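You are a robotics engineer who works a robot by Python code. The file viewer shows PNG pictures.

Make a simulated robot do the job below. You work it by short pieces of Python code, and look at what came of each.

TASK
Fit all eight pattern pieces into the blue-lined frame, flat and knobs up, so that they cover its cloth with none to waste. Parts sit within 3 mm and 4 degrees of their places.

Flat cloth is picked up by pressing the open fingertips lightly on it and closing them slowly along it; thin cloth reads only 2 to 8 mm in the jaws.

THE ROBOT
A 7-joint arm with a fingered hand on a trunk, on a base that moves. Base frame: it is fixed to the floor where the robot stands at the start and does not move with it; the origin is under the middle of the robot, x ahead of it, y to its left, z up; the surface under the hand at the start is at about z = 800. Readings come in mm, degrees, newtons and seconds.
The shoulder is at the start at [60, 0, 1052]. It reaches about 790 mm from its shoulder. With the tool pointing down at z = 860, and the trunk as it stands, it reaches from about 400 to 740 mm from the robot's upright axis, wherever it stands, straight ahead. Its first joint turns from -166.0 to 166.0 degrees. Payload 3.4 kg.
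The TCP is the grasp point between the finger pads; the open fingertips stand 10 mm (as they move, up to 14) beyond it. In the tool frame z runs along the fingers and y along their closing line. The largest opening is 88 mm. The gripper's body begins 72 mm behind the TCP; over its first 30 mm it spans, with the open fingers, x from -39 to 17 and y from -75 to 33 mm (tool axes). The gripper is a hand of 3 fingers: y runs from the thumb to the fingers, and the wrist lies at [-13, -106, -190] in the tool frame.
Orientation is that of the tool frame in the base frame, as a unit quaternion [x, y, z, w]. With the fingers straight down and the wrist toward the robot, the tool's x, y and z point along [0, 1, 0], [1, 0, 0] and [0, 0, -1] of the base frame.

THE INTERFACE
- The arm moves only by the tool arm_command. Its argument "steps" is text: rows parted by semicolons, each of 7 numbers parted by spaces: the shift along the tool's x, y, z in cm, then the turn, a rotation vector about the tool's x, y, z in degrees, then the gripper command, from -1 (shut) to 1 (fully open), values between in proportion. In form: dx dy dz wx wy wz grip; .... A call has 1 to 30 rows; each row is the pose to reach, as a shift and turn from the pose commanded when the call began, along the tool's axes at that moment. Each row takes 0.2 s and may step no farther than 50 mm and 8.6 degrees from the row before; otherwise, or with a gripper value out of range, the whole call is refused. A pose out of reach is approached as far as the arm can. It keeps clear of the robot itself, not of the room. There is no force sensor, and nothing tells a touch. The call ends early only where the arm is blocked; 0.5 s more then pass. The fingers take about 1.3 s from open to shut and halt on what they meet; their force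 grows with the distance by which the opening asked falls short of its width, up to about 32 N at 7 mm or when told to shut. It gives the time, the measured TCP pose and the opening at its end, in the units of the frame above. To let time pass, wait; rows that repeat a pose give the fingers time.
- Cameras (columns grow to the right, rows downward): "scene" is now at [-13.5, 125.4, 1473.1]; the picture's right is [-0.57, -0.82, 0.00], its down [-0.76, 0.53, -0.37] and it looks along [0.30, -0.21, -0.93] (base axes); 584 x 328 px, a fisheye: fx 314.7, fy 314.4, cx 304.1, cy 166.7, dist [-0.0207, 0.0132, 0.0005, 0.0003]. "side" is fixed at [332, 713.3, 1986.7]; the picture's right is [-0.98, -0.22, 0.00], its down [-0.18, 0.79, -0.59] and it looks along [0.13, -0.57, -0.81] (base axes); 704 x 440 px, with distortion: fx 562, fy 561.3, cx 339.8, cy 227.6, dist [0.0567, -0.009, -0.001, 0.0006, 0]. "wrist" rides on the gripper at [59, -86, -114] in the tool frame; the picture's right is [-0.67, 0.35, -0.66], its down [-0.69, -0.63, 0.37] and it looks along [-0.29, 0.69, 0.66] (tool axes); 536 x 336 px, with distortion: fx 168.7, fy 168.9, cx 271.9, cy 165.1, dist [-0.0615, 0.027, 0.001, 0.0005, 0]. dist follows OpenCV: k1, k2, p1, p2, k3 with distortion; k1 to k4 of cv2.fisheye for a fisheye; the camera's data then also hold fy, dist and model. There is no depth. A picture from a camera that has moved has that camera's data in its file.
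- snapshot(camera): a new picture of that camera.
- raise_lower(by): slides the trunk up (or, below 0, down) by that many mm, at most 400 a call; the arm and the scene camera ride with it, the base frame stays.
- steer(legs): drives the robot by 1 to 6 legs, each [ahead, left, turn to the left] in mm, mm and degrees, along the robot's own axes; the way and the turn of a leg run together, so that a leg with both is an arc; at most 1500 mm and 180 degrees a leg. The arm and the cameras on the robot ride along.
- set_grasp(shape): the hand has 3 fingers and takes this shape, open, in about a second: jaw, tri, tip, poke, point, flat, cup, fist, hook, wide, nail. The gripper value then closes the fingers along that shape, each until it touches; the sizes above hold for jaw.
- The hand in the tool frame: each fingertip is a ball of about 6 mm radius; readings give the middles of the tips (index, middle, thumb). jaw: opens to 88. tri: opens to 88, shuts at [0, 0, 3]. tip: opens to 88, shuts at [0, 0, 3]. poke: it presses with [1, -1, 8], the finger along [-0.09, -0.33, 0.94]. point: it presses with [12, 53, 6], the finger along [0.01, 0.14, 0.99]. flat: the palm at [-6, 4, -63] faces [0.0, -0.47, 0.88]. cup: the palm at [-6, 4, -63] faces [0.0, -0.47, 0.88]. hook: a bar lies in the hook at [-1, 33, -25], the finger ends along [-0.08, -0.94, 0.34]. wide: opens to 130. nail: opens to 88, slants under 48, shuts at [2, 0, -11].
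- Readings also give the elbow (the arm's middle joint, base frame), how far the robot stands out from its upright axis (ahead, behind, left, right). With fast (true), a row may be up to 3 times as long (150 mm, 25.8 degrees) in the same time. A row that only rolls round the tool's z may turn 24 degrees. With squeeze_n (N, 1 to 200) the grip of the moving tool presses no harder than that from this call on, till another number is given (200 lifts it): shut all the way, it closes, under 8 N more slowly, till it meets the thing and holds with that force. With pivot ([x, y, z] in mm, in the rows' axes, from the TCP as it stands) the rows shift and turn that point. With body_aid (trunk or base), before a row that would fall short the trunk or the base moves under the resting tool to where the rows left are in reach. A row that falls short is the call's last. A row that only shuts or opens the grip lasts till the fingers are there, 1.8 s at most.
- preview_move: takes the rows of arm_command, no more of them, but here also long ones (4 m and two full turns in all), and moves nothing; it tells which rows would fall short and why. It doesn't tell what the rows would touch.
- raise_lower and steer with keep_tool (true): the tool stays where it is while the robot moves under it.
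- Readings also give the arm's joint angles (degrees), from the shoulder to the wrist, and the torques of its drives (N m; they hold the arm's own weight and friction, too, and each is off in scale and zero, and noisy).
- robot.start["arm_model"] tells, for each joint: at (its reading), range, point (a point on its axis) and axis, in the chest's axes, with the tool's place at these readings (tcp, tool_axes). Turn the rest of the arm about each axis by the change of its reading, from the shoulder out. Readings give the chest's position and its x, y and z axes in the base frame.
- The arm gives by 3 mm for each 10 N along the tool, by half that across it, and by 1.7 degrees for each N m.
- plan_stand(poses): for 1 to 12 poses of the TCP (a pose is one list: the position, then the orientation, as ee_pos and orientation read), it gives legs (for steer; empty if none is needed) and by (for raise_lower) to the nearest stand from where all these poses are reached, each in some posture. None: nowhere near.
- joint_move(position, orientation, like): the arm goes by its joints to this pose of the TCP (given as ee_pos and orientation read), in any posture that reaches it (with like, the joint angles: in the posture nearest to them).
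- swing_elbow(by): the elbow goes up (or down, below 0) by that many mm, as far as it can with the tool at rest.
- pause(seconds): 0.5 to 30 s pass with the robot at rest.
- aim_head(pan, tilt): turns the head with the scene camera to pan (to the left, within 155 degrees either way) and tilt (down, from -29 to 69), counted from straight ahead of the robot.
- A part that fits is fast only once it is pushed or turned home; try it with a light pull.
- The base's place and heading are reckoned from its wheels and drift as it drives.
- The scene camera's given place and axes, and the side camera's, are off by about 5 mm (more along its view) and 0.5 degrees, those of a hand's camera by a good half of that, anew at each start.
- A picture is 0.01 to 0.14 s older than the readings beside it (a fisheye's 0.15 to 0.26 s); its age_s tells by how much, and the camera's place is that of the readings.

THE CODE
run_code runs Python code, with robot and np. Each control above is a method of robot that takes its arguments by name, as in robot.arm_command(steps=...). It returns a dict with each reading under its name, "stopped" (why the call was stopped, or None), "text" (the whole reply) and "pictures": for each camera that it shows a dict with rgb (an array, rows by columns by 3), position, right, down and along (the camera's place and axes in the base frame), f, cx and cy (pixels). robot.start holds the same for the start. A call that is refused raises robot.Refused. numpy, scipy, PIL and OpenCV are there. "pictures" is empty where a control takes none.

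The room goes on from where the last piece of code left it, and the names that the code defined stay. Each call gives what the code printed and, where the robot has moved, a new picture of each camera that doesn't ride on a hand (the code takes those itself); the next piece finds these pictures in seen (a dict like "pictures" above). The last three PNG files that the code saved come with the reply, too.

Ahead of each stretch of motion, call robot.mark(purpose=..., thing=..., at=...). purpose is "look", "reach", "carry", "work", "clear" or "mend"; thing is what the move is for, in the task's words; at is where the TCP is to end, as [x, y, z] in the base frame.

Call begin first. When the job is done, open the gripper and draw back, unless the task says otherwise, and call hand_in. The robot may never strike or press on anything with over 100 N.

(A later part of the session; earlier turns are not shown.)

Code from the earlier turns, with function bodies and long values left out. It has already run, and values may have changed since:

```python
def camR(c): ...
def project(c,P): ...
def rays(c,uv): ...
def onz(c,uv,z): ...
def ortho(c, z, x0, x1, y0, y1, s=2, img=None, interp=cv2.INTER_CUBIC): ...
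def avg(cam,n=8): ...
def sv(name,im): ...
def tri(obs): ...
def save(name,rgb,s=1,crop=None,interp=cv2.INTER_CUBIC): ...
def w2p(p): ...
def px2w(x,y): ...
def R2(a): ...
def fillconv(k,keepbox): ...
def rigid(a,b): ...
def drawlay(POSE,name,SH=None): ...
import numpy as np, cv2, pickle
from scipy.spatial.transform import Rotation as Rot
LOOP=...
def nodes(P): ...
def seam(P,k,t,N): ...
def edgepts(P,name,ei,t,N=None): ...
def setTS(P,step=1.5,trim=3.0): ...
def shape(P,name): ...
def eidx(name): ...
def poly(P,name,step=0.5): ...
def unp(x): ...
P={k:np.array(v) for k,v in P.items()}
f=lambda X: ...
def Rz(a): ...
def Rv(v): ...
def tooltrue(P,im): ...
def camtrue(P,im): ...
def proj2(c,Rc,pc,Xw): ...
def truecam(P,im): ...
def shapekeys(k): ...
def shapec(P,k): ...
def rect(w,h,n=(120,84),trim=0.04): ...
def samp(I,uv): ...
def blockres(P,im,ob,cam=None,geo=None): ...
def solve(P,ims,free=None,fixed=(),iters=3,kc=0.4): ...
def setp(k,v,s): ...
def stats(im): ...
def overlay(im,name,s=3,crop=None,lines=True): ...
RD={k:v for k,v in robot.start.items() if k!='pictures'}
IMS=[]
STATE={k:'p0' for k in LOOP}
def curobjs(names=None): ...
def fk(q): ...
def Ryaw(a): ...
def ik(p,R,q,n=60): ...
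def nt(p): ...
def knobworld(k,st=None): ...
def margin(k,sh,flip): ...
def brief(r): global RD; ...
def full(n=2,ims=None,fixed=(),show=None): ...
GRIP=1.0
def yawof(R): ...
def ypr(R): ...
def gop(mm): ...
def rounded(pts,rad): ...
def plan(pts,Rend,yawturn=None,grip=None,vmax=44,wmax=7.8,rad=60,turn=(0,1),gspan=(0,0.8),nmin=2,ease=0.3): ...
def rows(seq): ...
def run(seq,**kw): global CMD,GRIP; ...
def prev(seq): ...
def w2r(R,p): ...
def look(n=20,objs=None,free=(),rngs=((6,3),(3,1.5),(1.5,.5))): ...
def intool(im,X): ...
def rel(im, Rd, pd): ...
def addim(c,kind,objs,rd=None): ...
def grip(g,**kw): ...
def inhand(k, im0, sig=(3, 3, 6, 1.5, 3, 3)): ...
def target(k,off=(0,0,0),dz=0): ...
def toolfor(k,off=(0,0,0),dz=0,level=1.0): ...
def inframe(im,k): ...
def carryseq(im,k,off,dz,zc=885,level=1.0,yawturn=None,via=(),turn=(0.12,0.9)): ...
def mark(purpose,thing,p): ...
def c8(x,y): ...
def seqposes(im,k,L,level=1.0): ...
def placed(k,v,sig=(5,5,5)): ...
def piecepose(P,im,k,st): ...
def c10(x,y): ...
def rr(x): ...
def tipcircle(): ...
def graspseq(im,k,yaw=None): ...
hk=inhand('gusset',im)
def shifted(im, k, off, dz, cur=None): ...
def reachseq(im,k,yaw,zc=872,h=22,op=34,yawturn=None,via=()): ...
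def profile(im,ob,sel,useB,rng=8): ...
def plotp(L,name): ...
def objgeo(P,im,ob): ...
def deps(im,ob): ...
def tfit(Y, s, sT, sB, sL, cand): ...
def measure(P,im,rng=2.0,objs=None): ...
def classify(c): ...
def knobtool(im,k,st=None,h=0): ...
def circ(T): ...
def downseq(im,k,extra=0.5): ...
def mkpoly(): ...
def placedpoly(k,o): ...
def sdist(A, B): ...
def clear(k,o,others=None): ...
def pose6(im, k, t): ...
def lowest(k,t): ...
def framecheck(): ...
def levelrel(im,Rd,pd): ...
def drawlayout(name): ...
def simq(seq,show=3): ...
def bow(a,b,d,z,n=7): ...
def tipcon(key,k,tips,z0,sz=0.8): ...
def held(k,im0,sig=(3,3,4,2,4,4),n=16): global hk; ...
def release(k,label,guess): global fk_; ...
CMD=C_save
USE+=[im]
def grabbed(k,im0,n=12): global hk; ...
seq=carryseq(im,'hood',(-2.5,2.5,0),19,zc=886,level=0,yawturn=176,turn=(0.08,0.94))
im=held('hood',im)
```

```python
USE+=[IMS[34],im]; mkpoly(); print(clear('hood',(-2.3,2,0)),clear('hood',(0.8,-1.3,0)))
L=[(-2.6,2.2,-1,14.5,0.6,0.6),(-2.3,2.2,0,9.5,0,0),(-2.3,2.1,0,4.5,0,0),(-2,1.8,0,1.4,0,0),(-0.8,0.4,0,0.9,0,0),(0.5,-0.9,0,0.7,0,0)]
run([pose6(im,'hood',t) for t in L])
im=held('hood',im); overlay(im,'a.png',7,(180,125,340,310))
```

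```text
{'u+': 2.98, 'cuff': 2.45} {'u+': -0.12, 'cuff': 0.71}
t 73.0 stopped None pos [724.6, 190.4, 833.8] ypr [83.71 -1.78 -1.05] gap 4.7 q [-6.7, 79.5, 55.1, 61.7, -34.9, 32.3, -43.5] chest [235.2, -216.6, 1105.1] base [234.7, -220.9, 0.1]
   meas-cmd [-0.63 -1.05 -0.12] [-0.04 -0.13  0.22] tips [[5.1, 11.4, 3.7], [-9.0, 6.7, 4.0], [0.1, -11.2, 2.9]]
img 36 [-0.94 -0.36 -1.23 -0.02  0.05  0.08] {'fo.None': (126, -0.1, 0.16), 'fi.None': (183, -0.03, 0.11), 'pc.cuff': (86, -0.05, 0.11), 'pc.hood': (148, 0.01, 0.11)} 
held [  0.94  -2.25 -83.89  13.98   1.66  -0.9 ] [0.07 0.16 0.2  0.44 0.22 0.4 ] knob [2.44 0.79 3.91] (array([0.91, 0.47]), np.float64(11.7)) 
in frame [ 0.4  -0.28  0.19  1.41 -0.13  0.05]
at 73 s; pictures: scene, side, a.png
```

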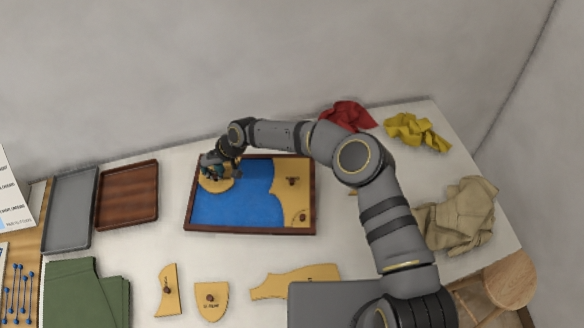

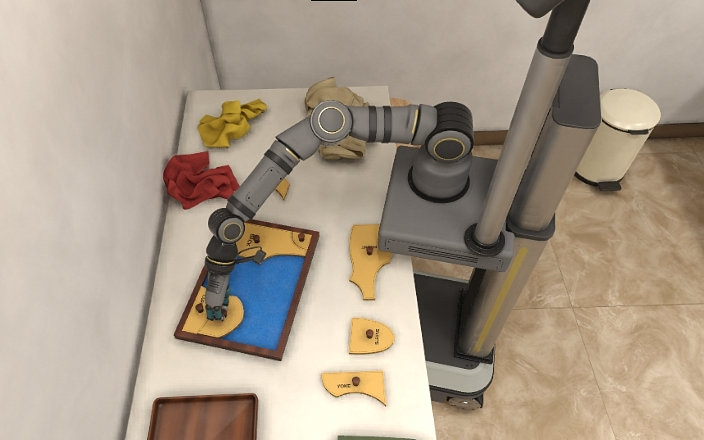

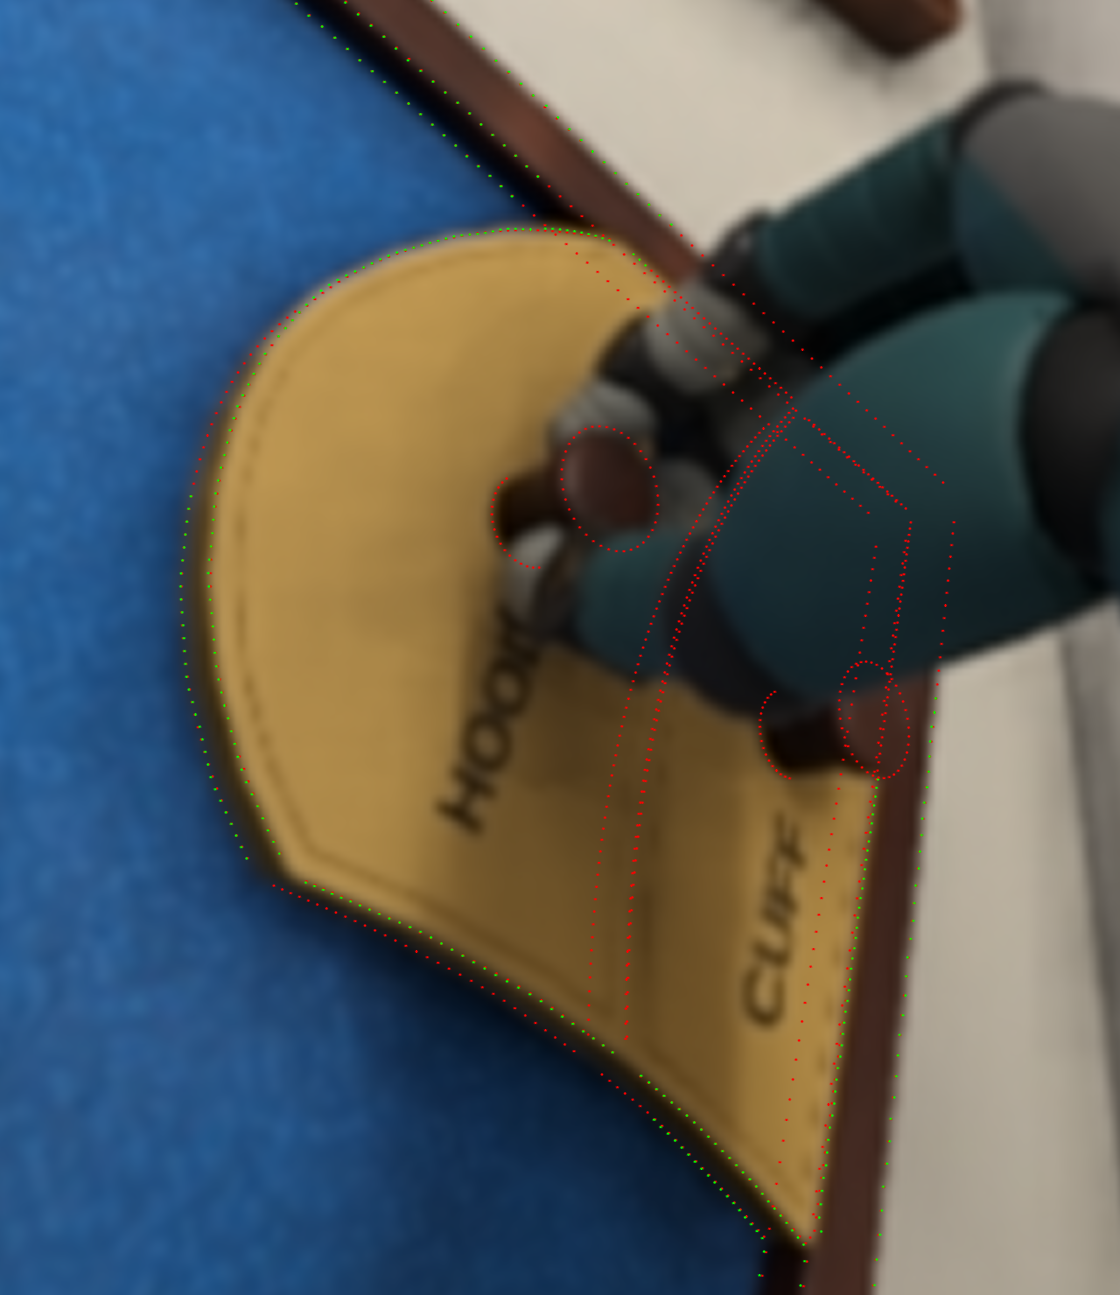

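```python
USE+=[im]
run([pose6(im,'hood',t) for t in [(0.7,-0.7,0.1,0.7,0,0),(1.0,-1.2,0,0.1,0,0)]])
im=release('hood','HOOD pattern piece',[0.9,-1.1,0]); overlay(im,'a.png',7,(180,125,340,310))
sd=full(1,USE,show=['WH','gap','th','fd','he']); print({k:P[STATE[k]+'_'+k] for k in LOOP if STATE[k][0]=='f'})
```

```text
t 74.0 stopped None pos [727.5, 190.6, 832.3] ypr [83.36 -1.43 -0.95] gap 4.9 q [-7.3, 80.0, 54.9, 60.7, -34.8, 32.4, -43.4] chest [235.1, -216.8, 1105.1] base [234.7, -220.9, 0.1]
   meas-cmd [ 1.32 -1.43 -0.3 ] [-0.42 -0.12  0.06] tips [[5.0, 11.0, 2.6], [-10.0, 4.9, 2.3], [0.1, -11.2, 2.9]]
t 75.5 stopped None pos [727.9, 190.8, 832.2] ypr [83.25 -1.43 -0.95] gap 26.9 q [-7.3, 80.0, 54.8, 60.7, -34.8, 32.4, -43.3] chest [235.2, -216.7, 1105.1] base [234.7, -220.9, 0.1]
   meas-cmd [ 1.72 -1.23 -0.4 ] [-0.42 -0.12 -0.05] tips [[5.3, 20.4, 3.8], [-9.4, 21.3, 4.1], [-0.7, -22.0, 2.6]]
img 37 corr [ 0.33  0.21 -0.53 -0.03  0.   -0.01] {'fo.None': (123, -0.09, 0.14), 'fi.None': (181, -0.03, 0.13), 'pc.hood': (149, -0.01, 0.12), 'kn.hood': (9, 0.06, 0.18), 'pc.cuff': (86, -0.01, 0.11)}
hood [ 1.23 -1.82 -0.2 ] {'u+': -0.57, 'cuff': 0.24}
WH [321.31 220.86] [0.24 0.18]
gap [1.05 1.04] [0.05 0.05]
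th [7.25] [0.04]
fd [14.22 18.76 12.25] [0.06 0.12 0.11]
he [ 2.28 -1.37 -2.66  0.01 -0.06  0.19] [0.21 0.21 0.21 0.03 0.03 0.05]
{'back': array([-0.48, -1.08,  0.02]), 'gusset': array([-0.63, -0.27,  0.11]), 'hood': array([ 1.22, -2.03, -0.18]), 'cuff': array([ 0.84, -1.04,  0.12])}
at 76 s; pictures: scene, side, a.png
```

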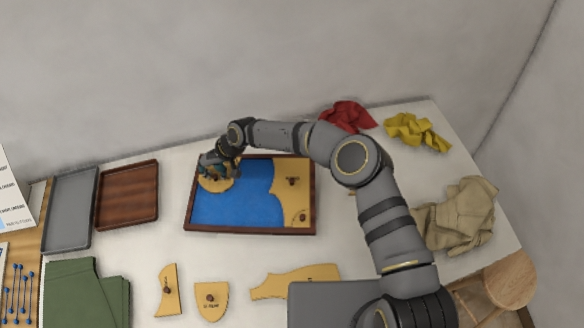

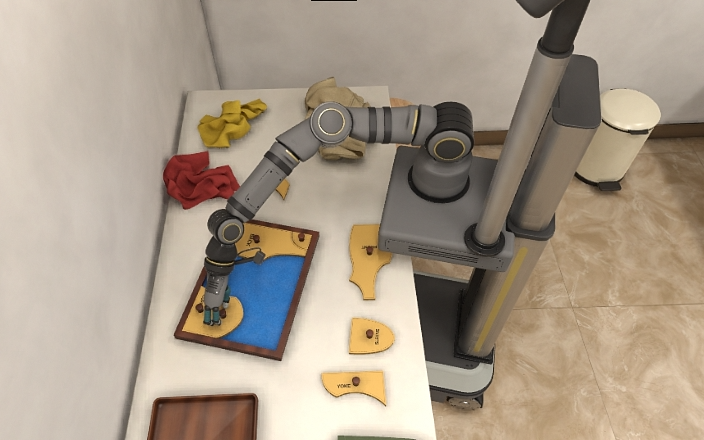

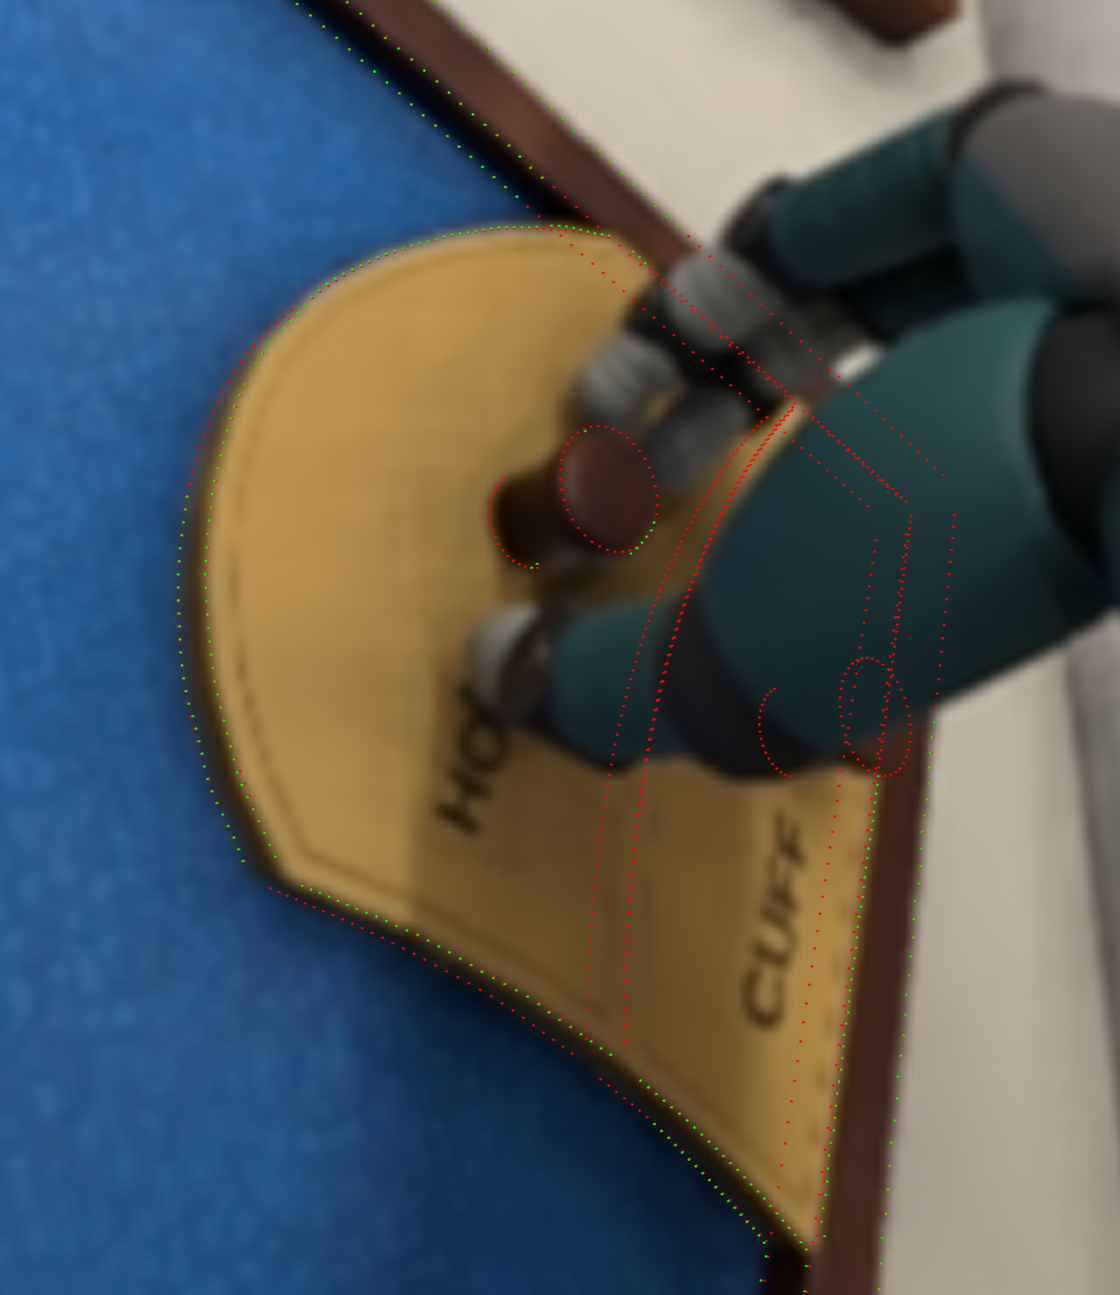

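```python
seq=reachseq(im,'facing',68,zc=880); prev(seq)
C_save=CMD; Rn,pn=seq[-1][:2]
CMD=[Rn,pn]; tail=plan([[pn[0],pn[1],885],[653,162,885],[653,162,850]],Ryaw(-22),rad=45,turn=(0.1,0.92)); CMD=C_save
simq(seq+tail,4); print(robot.preview_move(steps=rows(seq[1::2]+tail[1::2]))['text'])
```

```text
16 every row is in reach
fingertips at the last pose, as now bent (base frame): [[771.0, -222.0, 838.0], [784.0, -227.0, 838.0], [760.0, -264.0, 839.0]]
    [ -7.  79.  55.  62. -35.  33. -43.]
    [ 11.  68.  57.  81. -33.  31. -42.]
    [ 38.  66.  62.  94. -31.  34. -54.]
    [ 57.  70.  64.  89. -30.  45. -68.]
    [ 57.  74.  62.  86. -31.  45. -72.]
    [ 53.  53.  57. 108. -28.  19. -41.]
    [-28.  28.  -4. 120.   9.  -5.  -5.]
    [-98.  64. -63.  99.  39.  30.  40.]
    [-97.  79. -67.  79.  39.  47.  65.]
every row is in reach
fingertips at the last pose, as now bent (base frame): [[676.0, 157.0, 850.0], [670.0, 144.0, 850.0], [633.0, 168.0, 851.0]]
at 76 s; pictures: scene, side
```

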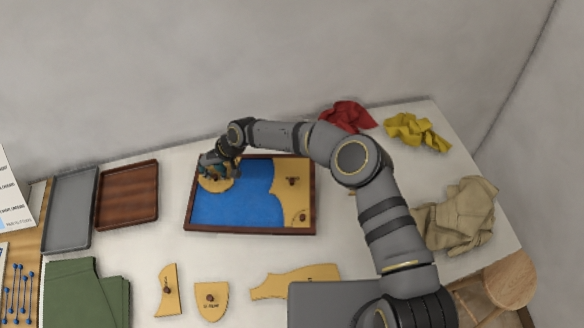

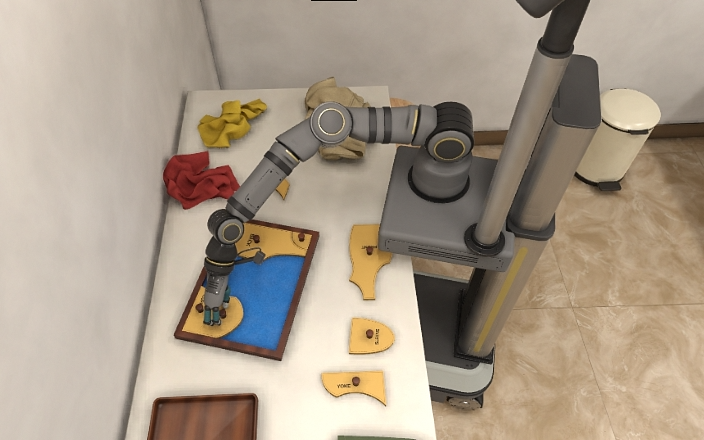

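```python
seq=reachseq(im,'facing',79,zc=880); prev(seq)
mark('reach','COLLAR pattern piece',seq[-1][1]-[0,0,22]); run(seq)
im=look(); USE+=[im]; sd=full(2,USE,show=['WH','gap','he']); print('knob in tool',knobtool(im,'facing'),P['im%d'%im['id']],stats(im))
overlay(im,'a.png',3)
```

```text
16 every row is in reach
fingertips at the last pose, as now bent (base frame): [[767.0, -221.0, 838.0], [781.0, -224.0, 838.0], [765.0, -265.0, 839.0]]
t 79.7 stopped None pos [766.4, -245.5, 841.8] ypr [79.22 -0.1   0.12] gap 30.1 q [53.9, 78.4, 63.1, 77.3, -30.7, 55.3, -82.6] chest [235.3, -218.6, 1105.0] base [234.7, -220.9, 0.1]
   meas-cmd [ 0.2  -3.89 -1.13] [-0.23 -0.07  0.08] tips [[4.6, 22.4, 4.4], [-9.1, 23.5, 4.0], [-0.2, -23.6, 2.9]]
img 38 corr [-1.66  0.49 -0.21  0.04  0.09 -0.05] {'fo.None': (204, 0.22, 0.32), 'fi.None': (38, 0.15, 0.28), 'pc.back': (337, -0.03, 0.14), 'pc.gusset': (61, -0.04, 0.13), 'pc.facing': (179, -0.17, 0.53), 'kn.facing': (22, 0.06, 0.25), 'pc.hood': (89, -0.14, 0.28), 'pc.cuff': (29, -0.11, 0.16)}
WH [321.3  220.89] [0.24 0.17]
gap [1.1  1.07] [0.05 0.05]
he [ 2.39 -1.25 -2.68  0.01 -0.06  0.2 ] [0.2  0.2  0.21 0.03 0.03 0.05]
knob in tool [-0.79  3.01 36.34] [-1.69 -0.04  0.07  0.04  0.05 -0.07] {'fo.None': (204, 0.1, 0.2), 'fi.None': (40, 0.22, 0.33), 'pc.back': (336, -0.02, 0.09), 'pc.gusset': (61, -0.1, 0.19), 'pc.facing': (177, 0.01, 0.09), 'kn.facing': (22, 0.01, 0.14), 'pc.hood': (89, -0.09, 0.21), 'pc.cuff': (33, -0.06, 0.12)}
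at 80 s; pictures: scene, side, a.png
```

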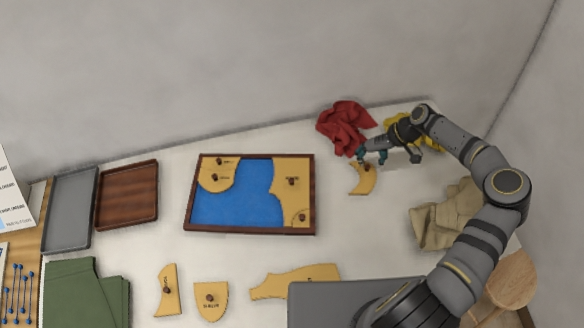

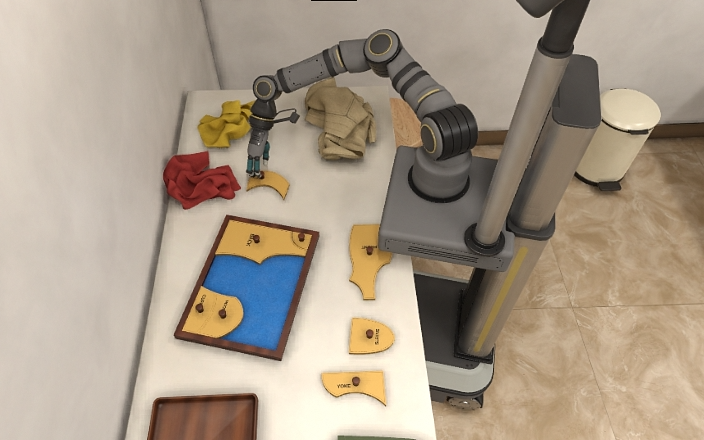

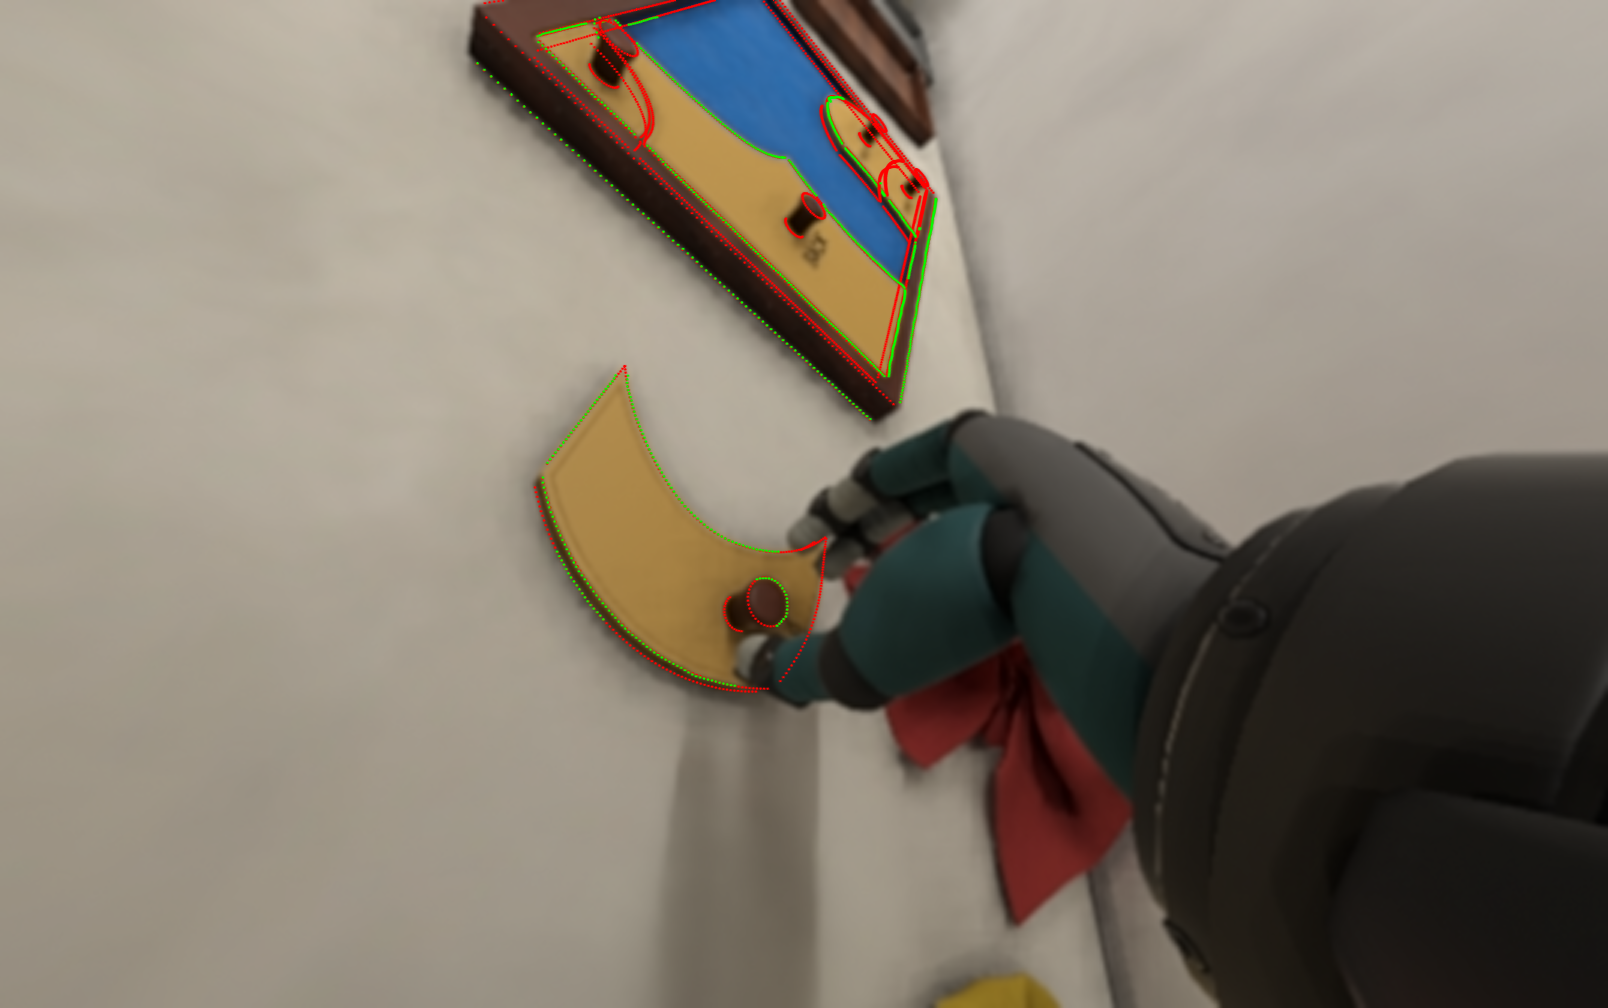

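```python
GOFF=np.array([-0.2,0.3,14.0])
run(downseq(im,'facing',0.2))
im=look(12,rngs=((3,1.5),(2,1),(1.5,.5))); print('knob in tool',knobtool(im,'facing'))
for i in IMS:
    if i['kind']=='wrist' and i['id']>=19: print(i['id'],i['cmd'][1].round(0),round(yawof(i['cmd'][0])),tooltrue(P,i)[1]-i['cmd'][1],Rot.from_matrix(tooltrue(P,i)[0]@i['cmd'][0].T).as_rotvec(degrees=True))
```

```text
t 81.0 stopped None pos [768.7, -239.6, 821.2] ypr [79.22 -0.22  0.14] gap 30.1 q [52.4, 80.8, 61.5, 76.0, -31.4, 53.4, -83.4] chest [235.3, -218.6, 1105.0] base [234.7, -220.9, 0.1]
   meas-cmd [ 1.36 -0.67  0.4 ] [ 0.08 -0.17  0.07] tips [[4.6, 22.4, 4.4], [-9.1, 23.5, 4.0], [-0.2, -23.6, 2.9]]
img 39 corr [-0.05 -0.43 -0.53 -0.03  0.01 -0.12] {'fo.None': (190, 0.1, 0.2), 'fi.None': (26, 0.2, 0.3), 'pc.back': (314, -0.01, 0.1), 'pc.gusset': (23, -0.1, 0.24), 'pc.facing': (187, 0.0, 0.09), 'kn.facing': (8, -0.19, 0.27), 'pc.hood': (76, -0.14, 0.24), 'pc.cuff': (12, -1.0, 1.48)}
knob in tool [-0.96 -3.17 14.48]
19 [ 575. -272.  843.] 62 [ 0.23 -3.51 -0.57] [-0.19 -0.04 -0.07]
21 [ 573. -272.  821.] 62 [-0.15 -3.85 -0.77] [-0.29 -0.15 -0.05]
22 [ 573. -272.  821.] 62 [ 0.07 -3.74 -1.13] [-0.29 -0.14 -0.02]
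23 [709. -23. 857.] 47 [-0.56 -4.2  -1.02] [-0.11  0.16  0.02]
24 [708. -23. 839.] 44 [ 0.15 -4.86 -1.81] [ 0.01 -0.04  0.12]
25 [710. -23. 833.] 45 [ 1.13 -5.16 -1.75] [-0.12  0.1   0.05]
27 [710. -25. 833.] 45 [ 1.24 -4.57 -1.05] [0.13 0.06 0.08]
28 [ 784. -523.  843.] 12 [-0.58 -5.1  -1.04] [ 0.11 -0.07  0.18]
29 [ 783. -524.  821.] 12 [-1.44 -4.32  0.49] [ 0.06 -0.15  0.19]
30 [775. 185. 849.] 17 [ 2.3  -3.39 -2.28] [ 0.11 -0.06 -0.04]
31 [778. 188. 835.] 15 [ 0.53 -4.01 -1.77] [-0.28  0.19 -0.12]
32 [780. 190. 834.] 15 [ 1.12 -4.34 -0.63] [-0.3   0.54 -0.16]
33 [ 727. -377.  842.] -95 [ 0.02 -4.61 -1.43] [-0.16 -0.08  0.11]
34 [ 727. -377.  821.] -95 [-2.12 -4.95 -0.99] [0.23 0.14 0.02]
35 [722. 189. 851.] 81 [ 0.93 -4.95 -1.62] [-0.04 -0.01  0.  ]
36 [725. 191. 834.] 83 [ 0.27 -5.   -0.9 ] [-0.21 -0.11  0.13]
37 [726. 192. 833.] 83 [ 1.39 -4.3  -1.47] [-0.35 -0.2  -0.16]
38 [ 766. -242.  843.] 79 [-1.13 -7.61 -1.08] [-0.16 -0.26 -0.01]
39 [ 767. -239.  821.] 79 [-1.22 -4.12 -0.78] [ 0.05 -0.29  0.02]
at 81 s; pictures: scene, side
```

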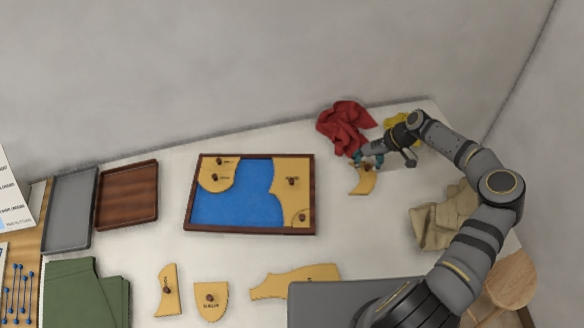

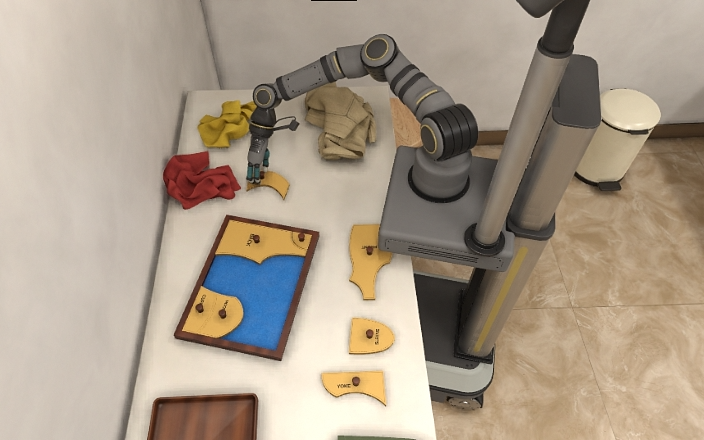

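```python
USE+=[im]
d=(knobtool(im,'facing')-GOFF)*[1,0.75,0.5]; p=CMD[1]+CMD[0]@d
run([(CMD[0],p,GRIP),(CMD[0],p,-1)],squeeze_n=6); im=grabbed('facing',im); overlay(im,'a.png',5,(150,90,350,290))
seq=carryseq(im,'facing',(-2.5,3,0),24,zc=892,level=0,turn=(0.08,0.94)); prev(seq); simq(seq,4)
```

```text
t 82.7 stopped None pos [769.1, -241.8, 819.5] ypr [79.22 -0.1   0.12] gap 4.7 q [52.3, 81.2, 61.5, 75.3, -31.3, 53.8, -83.9] chest [235.3, -218.6, 1105.0] base [234.7, -220.9, 0.1]
   meas-cmd [ 1.51 -0.17 -1.05] [-0.04 -0.16  0.08] tips [[5.8, 8.8, 4.2], [-8.8, 5.8, 3.0], [0.1, -13.3, 2.9]]
img 40 [-0.09 -0.53 -0.16 -0.06  0.07 -0.01] {'fo.None': (189, 0.07, 0.19), 'fi.None': (20, 0.26, 0.38), 'pc.back': (312, -0.03, 0.09), 'pc.gusset': (21, -0.04, 0.08), 'pc.facing': (204, 0.02, 0.09), 'pc.hood': (66, -0.13, 0.25), 'pc.cuff': (10, -0.22, 0.75)} 
held [-1.89  4.   13.14 12.62  0.29  0.25] knob in tool [ 0.44 -0.63  2.65] (array([ 0.32, -1.57]), np.float64(11.7))
16 every row is in reach
fingertips at the last pose, as now bent (base frame): [[664.0, 165.0, 851.0], [657.0, 151.0, 852.0], [642.0, 164.0, 852.0]]
    [ 58.  65.  64.  94. -28.  40. -63.]
    [ 10.  30.  28. 119. -13.  -1. -10.]
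    [-91.  51. -53. 104.  29.  17.  30.]
    [-97.  72. -61.  84.  33.  38.  59.]
at 83 s; pictures: scene, side, a.png
```

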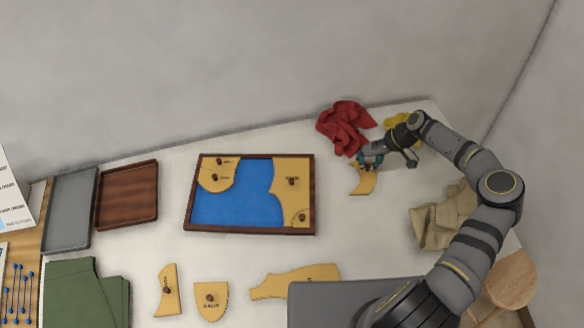

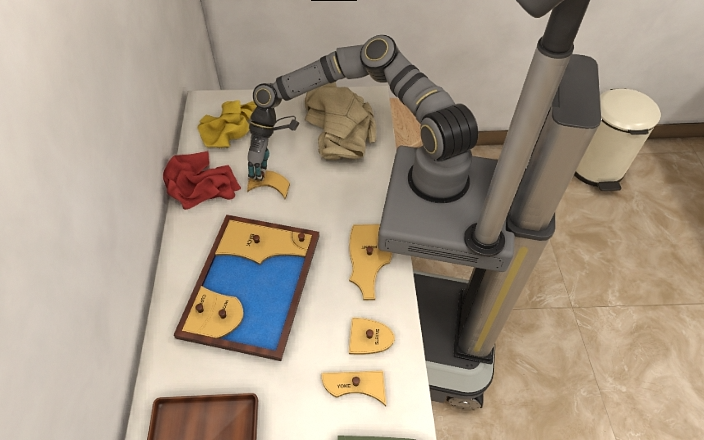

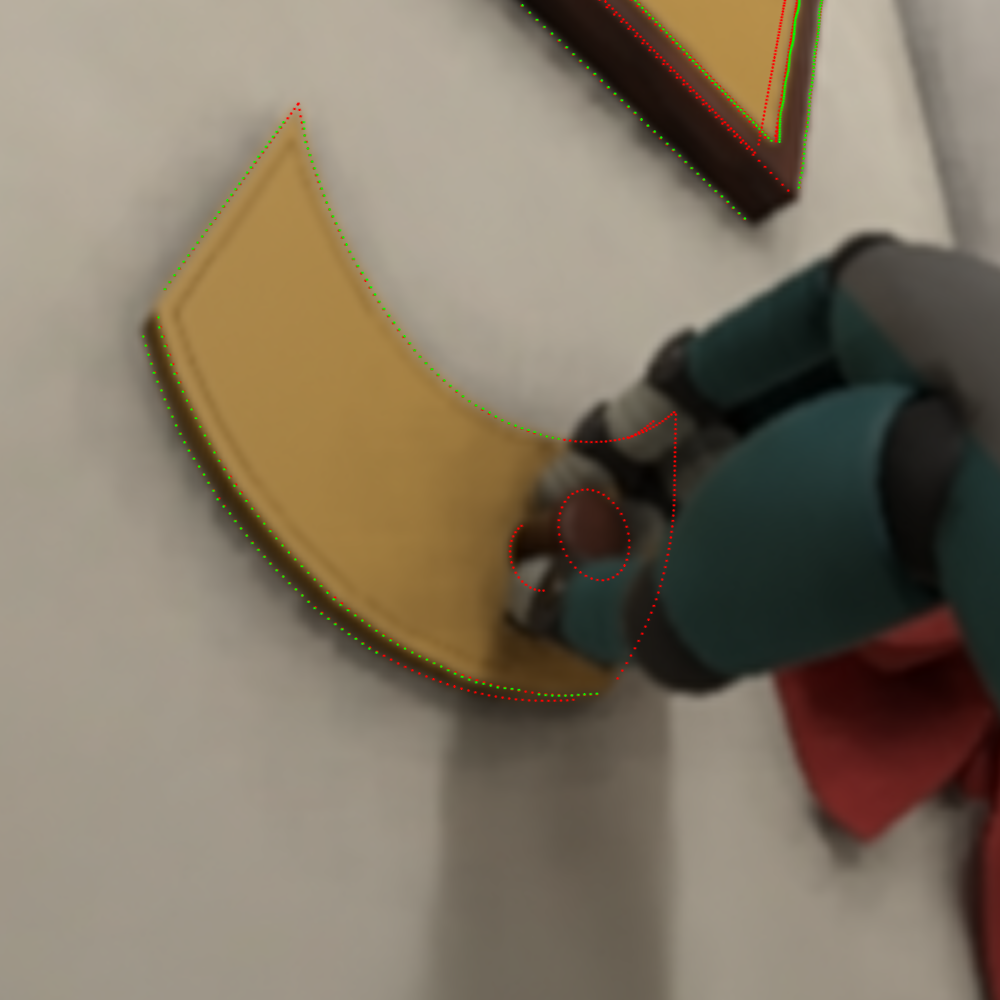

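```python
USE+=[im]
def carryseq(im,k,off,dz,zc=885,level=1.0,yawturn=None,via=(),turn=(0.12,0.9),vmax=44,wmax=7.8):
    R,p=rel(im,*toolfor(k,off,dz,level)); a=CMD[1].copy(); a[2]=zc; b=p.copy(); b[2]=zc
    return plan([a]+list(via)+[b,p],R,rad=45,turn=turn,yawturn=yawturn,vmax=vmax,wmax=wmax)
seq=carryseq(im,'facing',(-2.5,3,0),24,zc=892,level=0,turn=(0.08,0.94),vmax=33); prev(seq)
mark('carry','COLLAR pattern piece',seq[-1][1]-[0,0,24]); run(seq)
im=held('facing',im); overlay(im,'a.png',3)
```

```text
19 every row is in reach
fingertips at the last pose, as now bent (base frame): [[664.0, 165.0, 851.0], [657.0, 151.0, 852.0], [642.0, 164.0, 852.0]]
t 87.8 stopped None pos [654.3, 160.9, 855.3] ypr [-13.65   0.09   0.07] gap 5.6 q [-96.2, 72.0, -60.4, 85.2, 32.8, 37.4, 58.1] chest [234.8, -216.7, 1106.2] base [234.7, -220.9, 0.1]
   meas-cmd [ 1.7  -2.19 -0.85] [-0.21  0.06  0.04] tips [[4.6, 8.8, 4.0], [-8.8, 5.8, 3.0], [0.4, -10.7, 2.4]]
img 41 [ 1.84  0.52  0.49 -0.02  0.11  0.07] {'fo.None': (273, 0.03, 0.1), 'fi.None': (135, 0.08, 0.15), 'pc.back': (171, -0.03, 0.12), 'kn.back': (8, 0.28, 0.42), 'pc.gusset': (50, -0.23, 0.35), 'pc.hood': (48, 0.13, 0.19), 'kn.hood': (21, 0.21, 0.3), 'pc.cuff': (117, -0.09, 0.21), 'pc.facing': (148, 0.01, 0.1)} 
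held [-3.17  4.06 15.6  12.81  2.45  5.33] [0.12 0.2  0.19 0.6  0.39 0.31] knob [ 0.17 -0.41  3.22] (array([-0.39, -0.33]), np.float64(10.4)) 
in frame [-4.64  2.89  2.22 23.63  3.86  4.47]
at 88 s; pictures: scene, side, a.png
```

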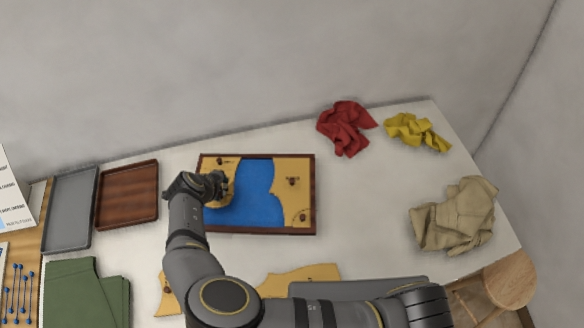

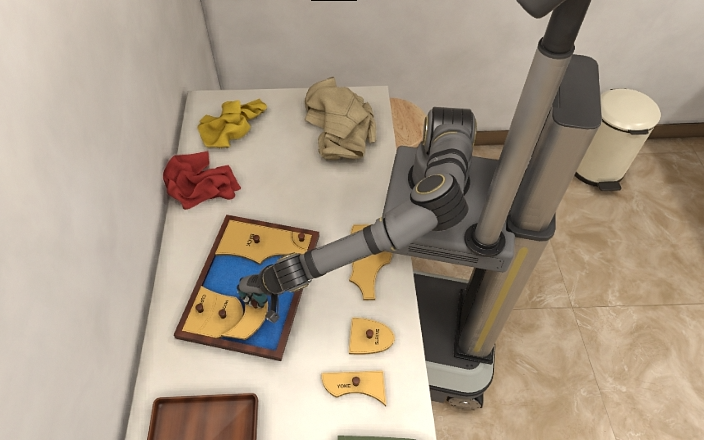

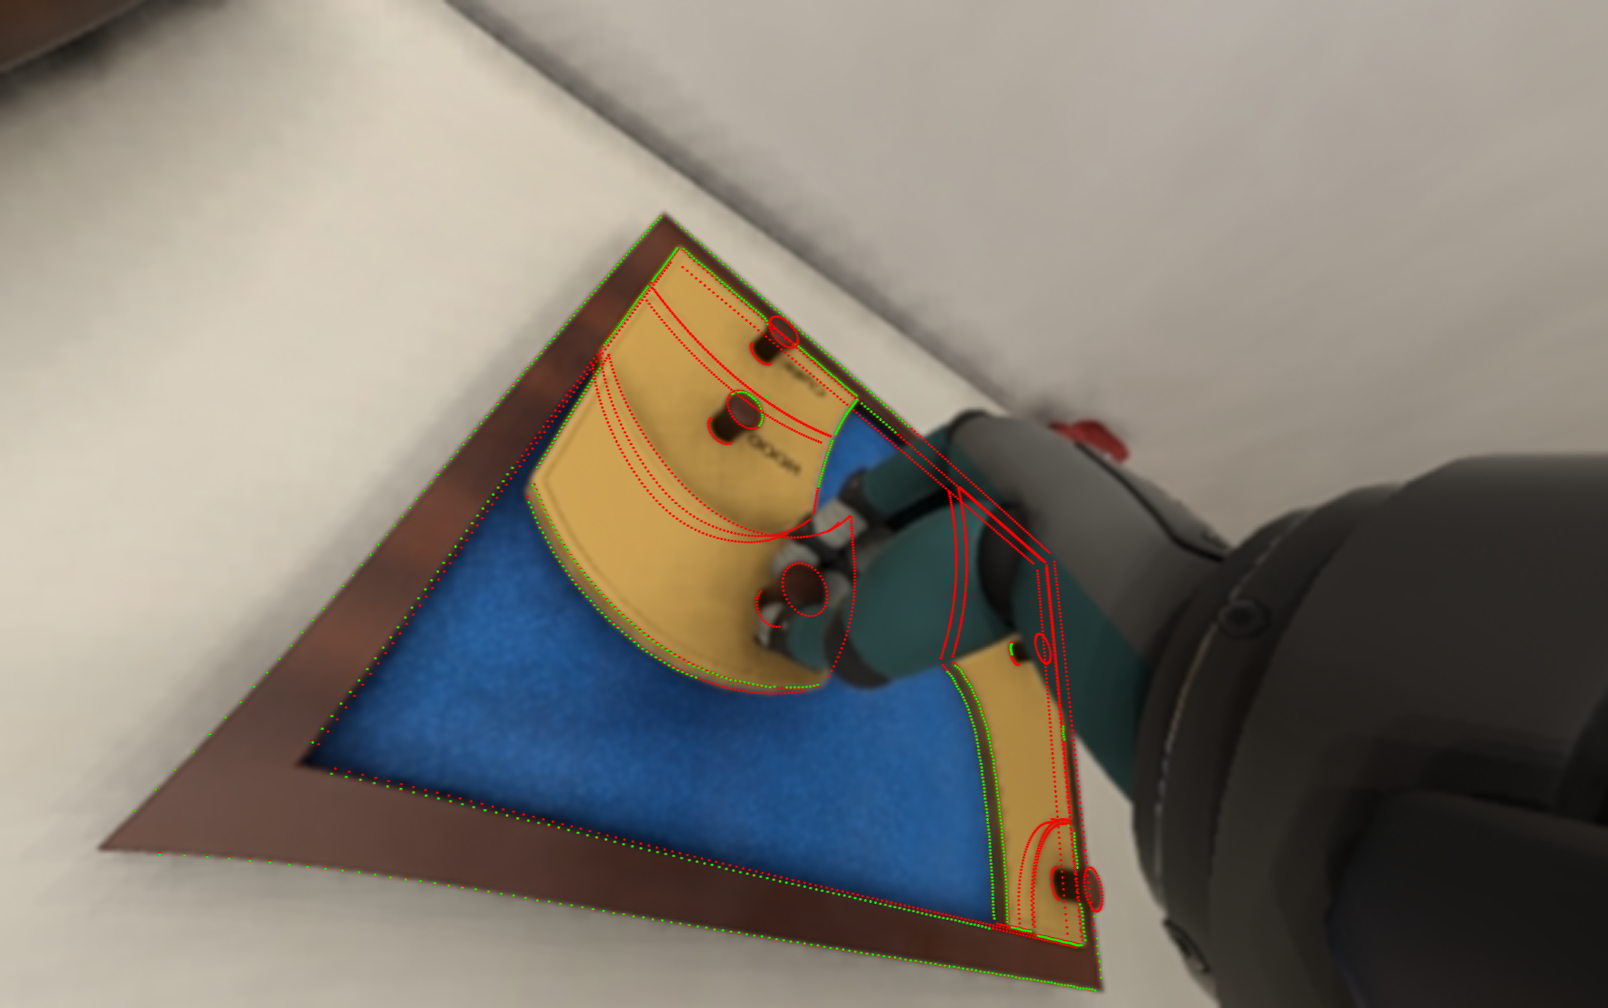

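```python
mkpoly(); print(clear('facing',(-2.5,2.5,0)),clear('facing',(0.7,-0.7,0)),clear('facing',(-0.3,0.3,0)))
L=[(-3.8,2.9,1.2,21,2.2,2.5),(-2.9,2.8,0.2,15.5,0.4,0.4),(-2.6,2.7,0,9.5,0,0),(-2.5,2.6,0,4.8,0,0),(-2.1,2.2,0,2.0,0,0),(-1.2,1.2,0,1.5,0,0),(-0.3,0.3,0,1.3,0,0)]
run([pose6(im,'facing',t) for t in L])
im=held('facing',im); overlay(im,'a.png',7,(160,90,320,260)); save('b.png',im['rgb']*1.2,7,(160,90,320,260))
```

```text
{'u+': 3.35, 'hood': 0.64} {'u+': 0.15, 'hood': 1.46} {'u+': 1.15, 'hood': 1.18}
t 89.6 stopped None pos [655.4, 163.4, 833.4] ypr [-16.41  -2.75   5.39] gap 5.5 q [-98.4, 76.0, -60.3, 87.3, 35.4, 31.2, 64.6] chest [234.5, -217.0, 1106.3] base [234.7, -220.9, 0.1]
   meas-cmd [ 1.03 -2.85 -0.83] [-0.16 -0.08 -0.25] tips [[4.6, 8.8, 4.0], [-8.8, 5.8, 3.0], [-0.1, -12.0, 3.2]]
img 42 [ 1.45 -0.38 -0.93 -0.03  0.03  0.04] {'fo.None': (252, 0.04, 0.11), 'fi.None': (140, 0.08, 0.17), 'pc.back': (143, 0.0, 0.11), 'kn.gusset': (13, -0.04, 0.42), 'pc.hood': (45, 0.17, 0.26), 'kn.hood': (21, 0.36, 0.53), 'pc.cuff': (122, -0.09, 0.25), 'pc.facing': (145, 0.0, 0.08)} 
held [-2.45  4.39 12.85 12.51  1.31  0.63] [0.13 0.18 0.25 0.55 0.36 0.33] knob [-0.08 -0.82  2.61] (array([-0.23, -1.04]), np.float64(11.0)) 
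in frame [ 0.42  1.07 -2.96  1.94 -2.52 -4.16]
at 90 s; pictures: scene, side, a.png, b.png
```

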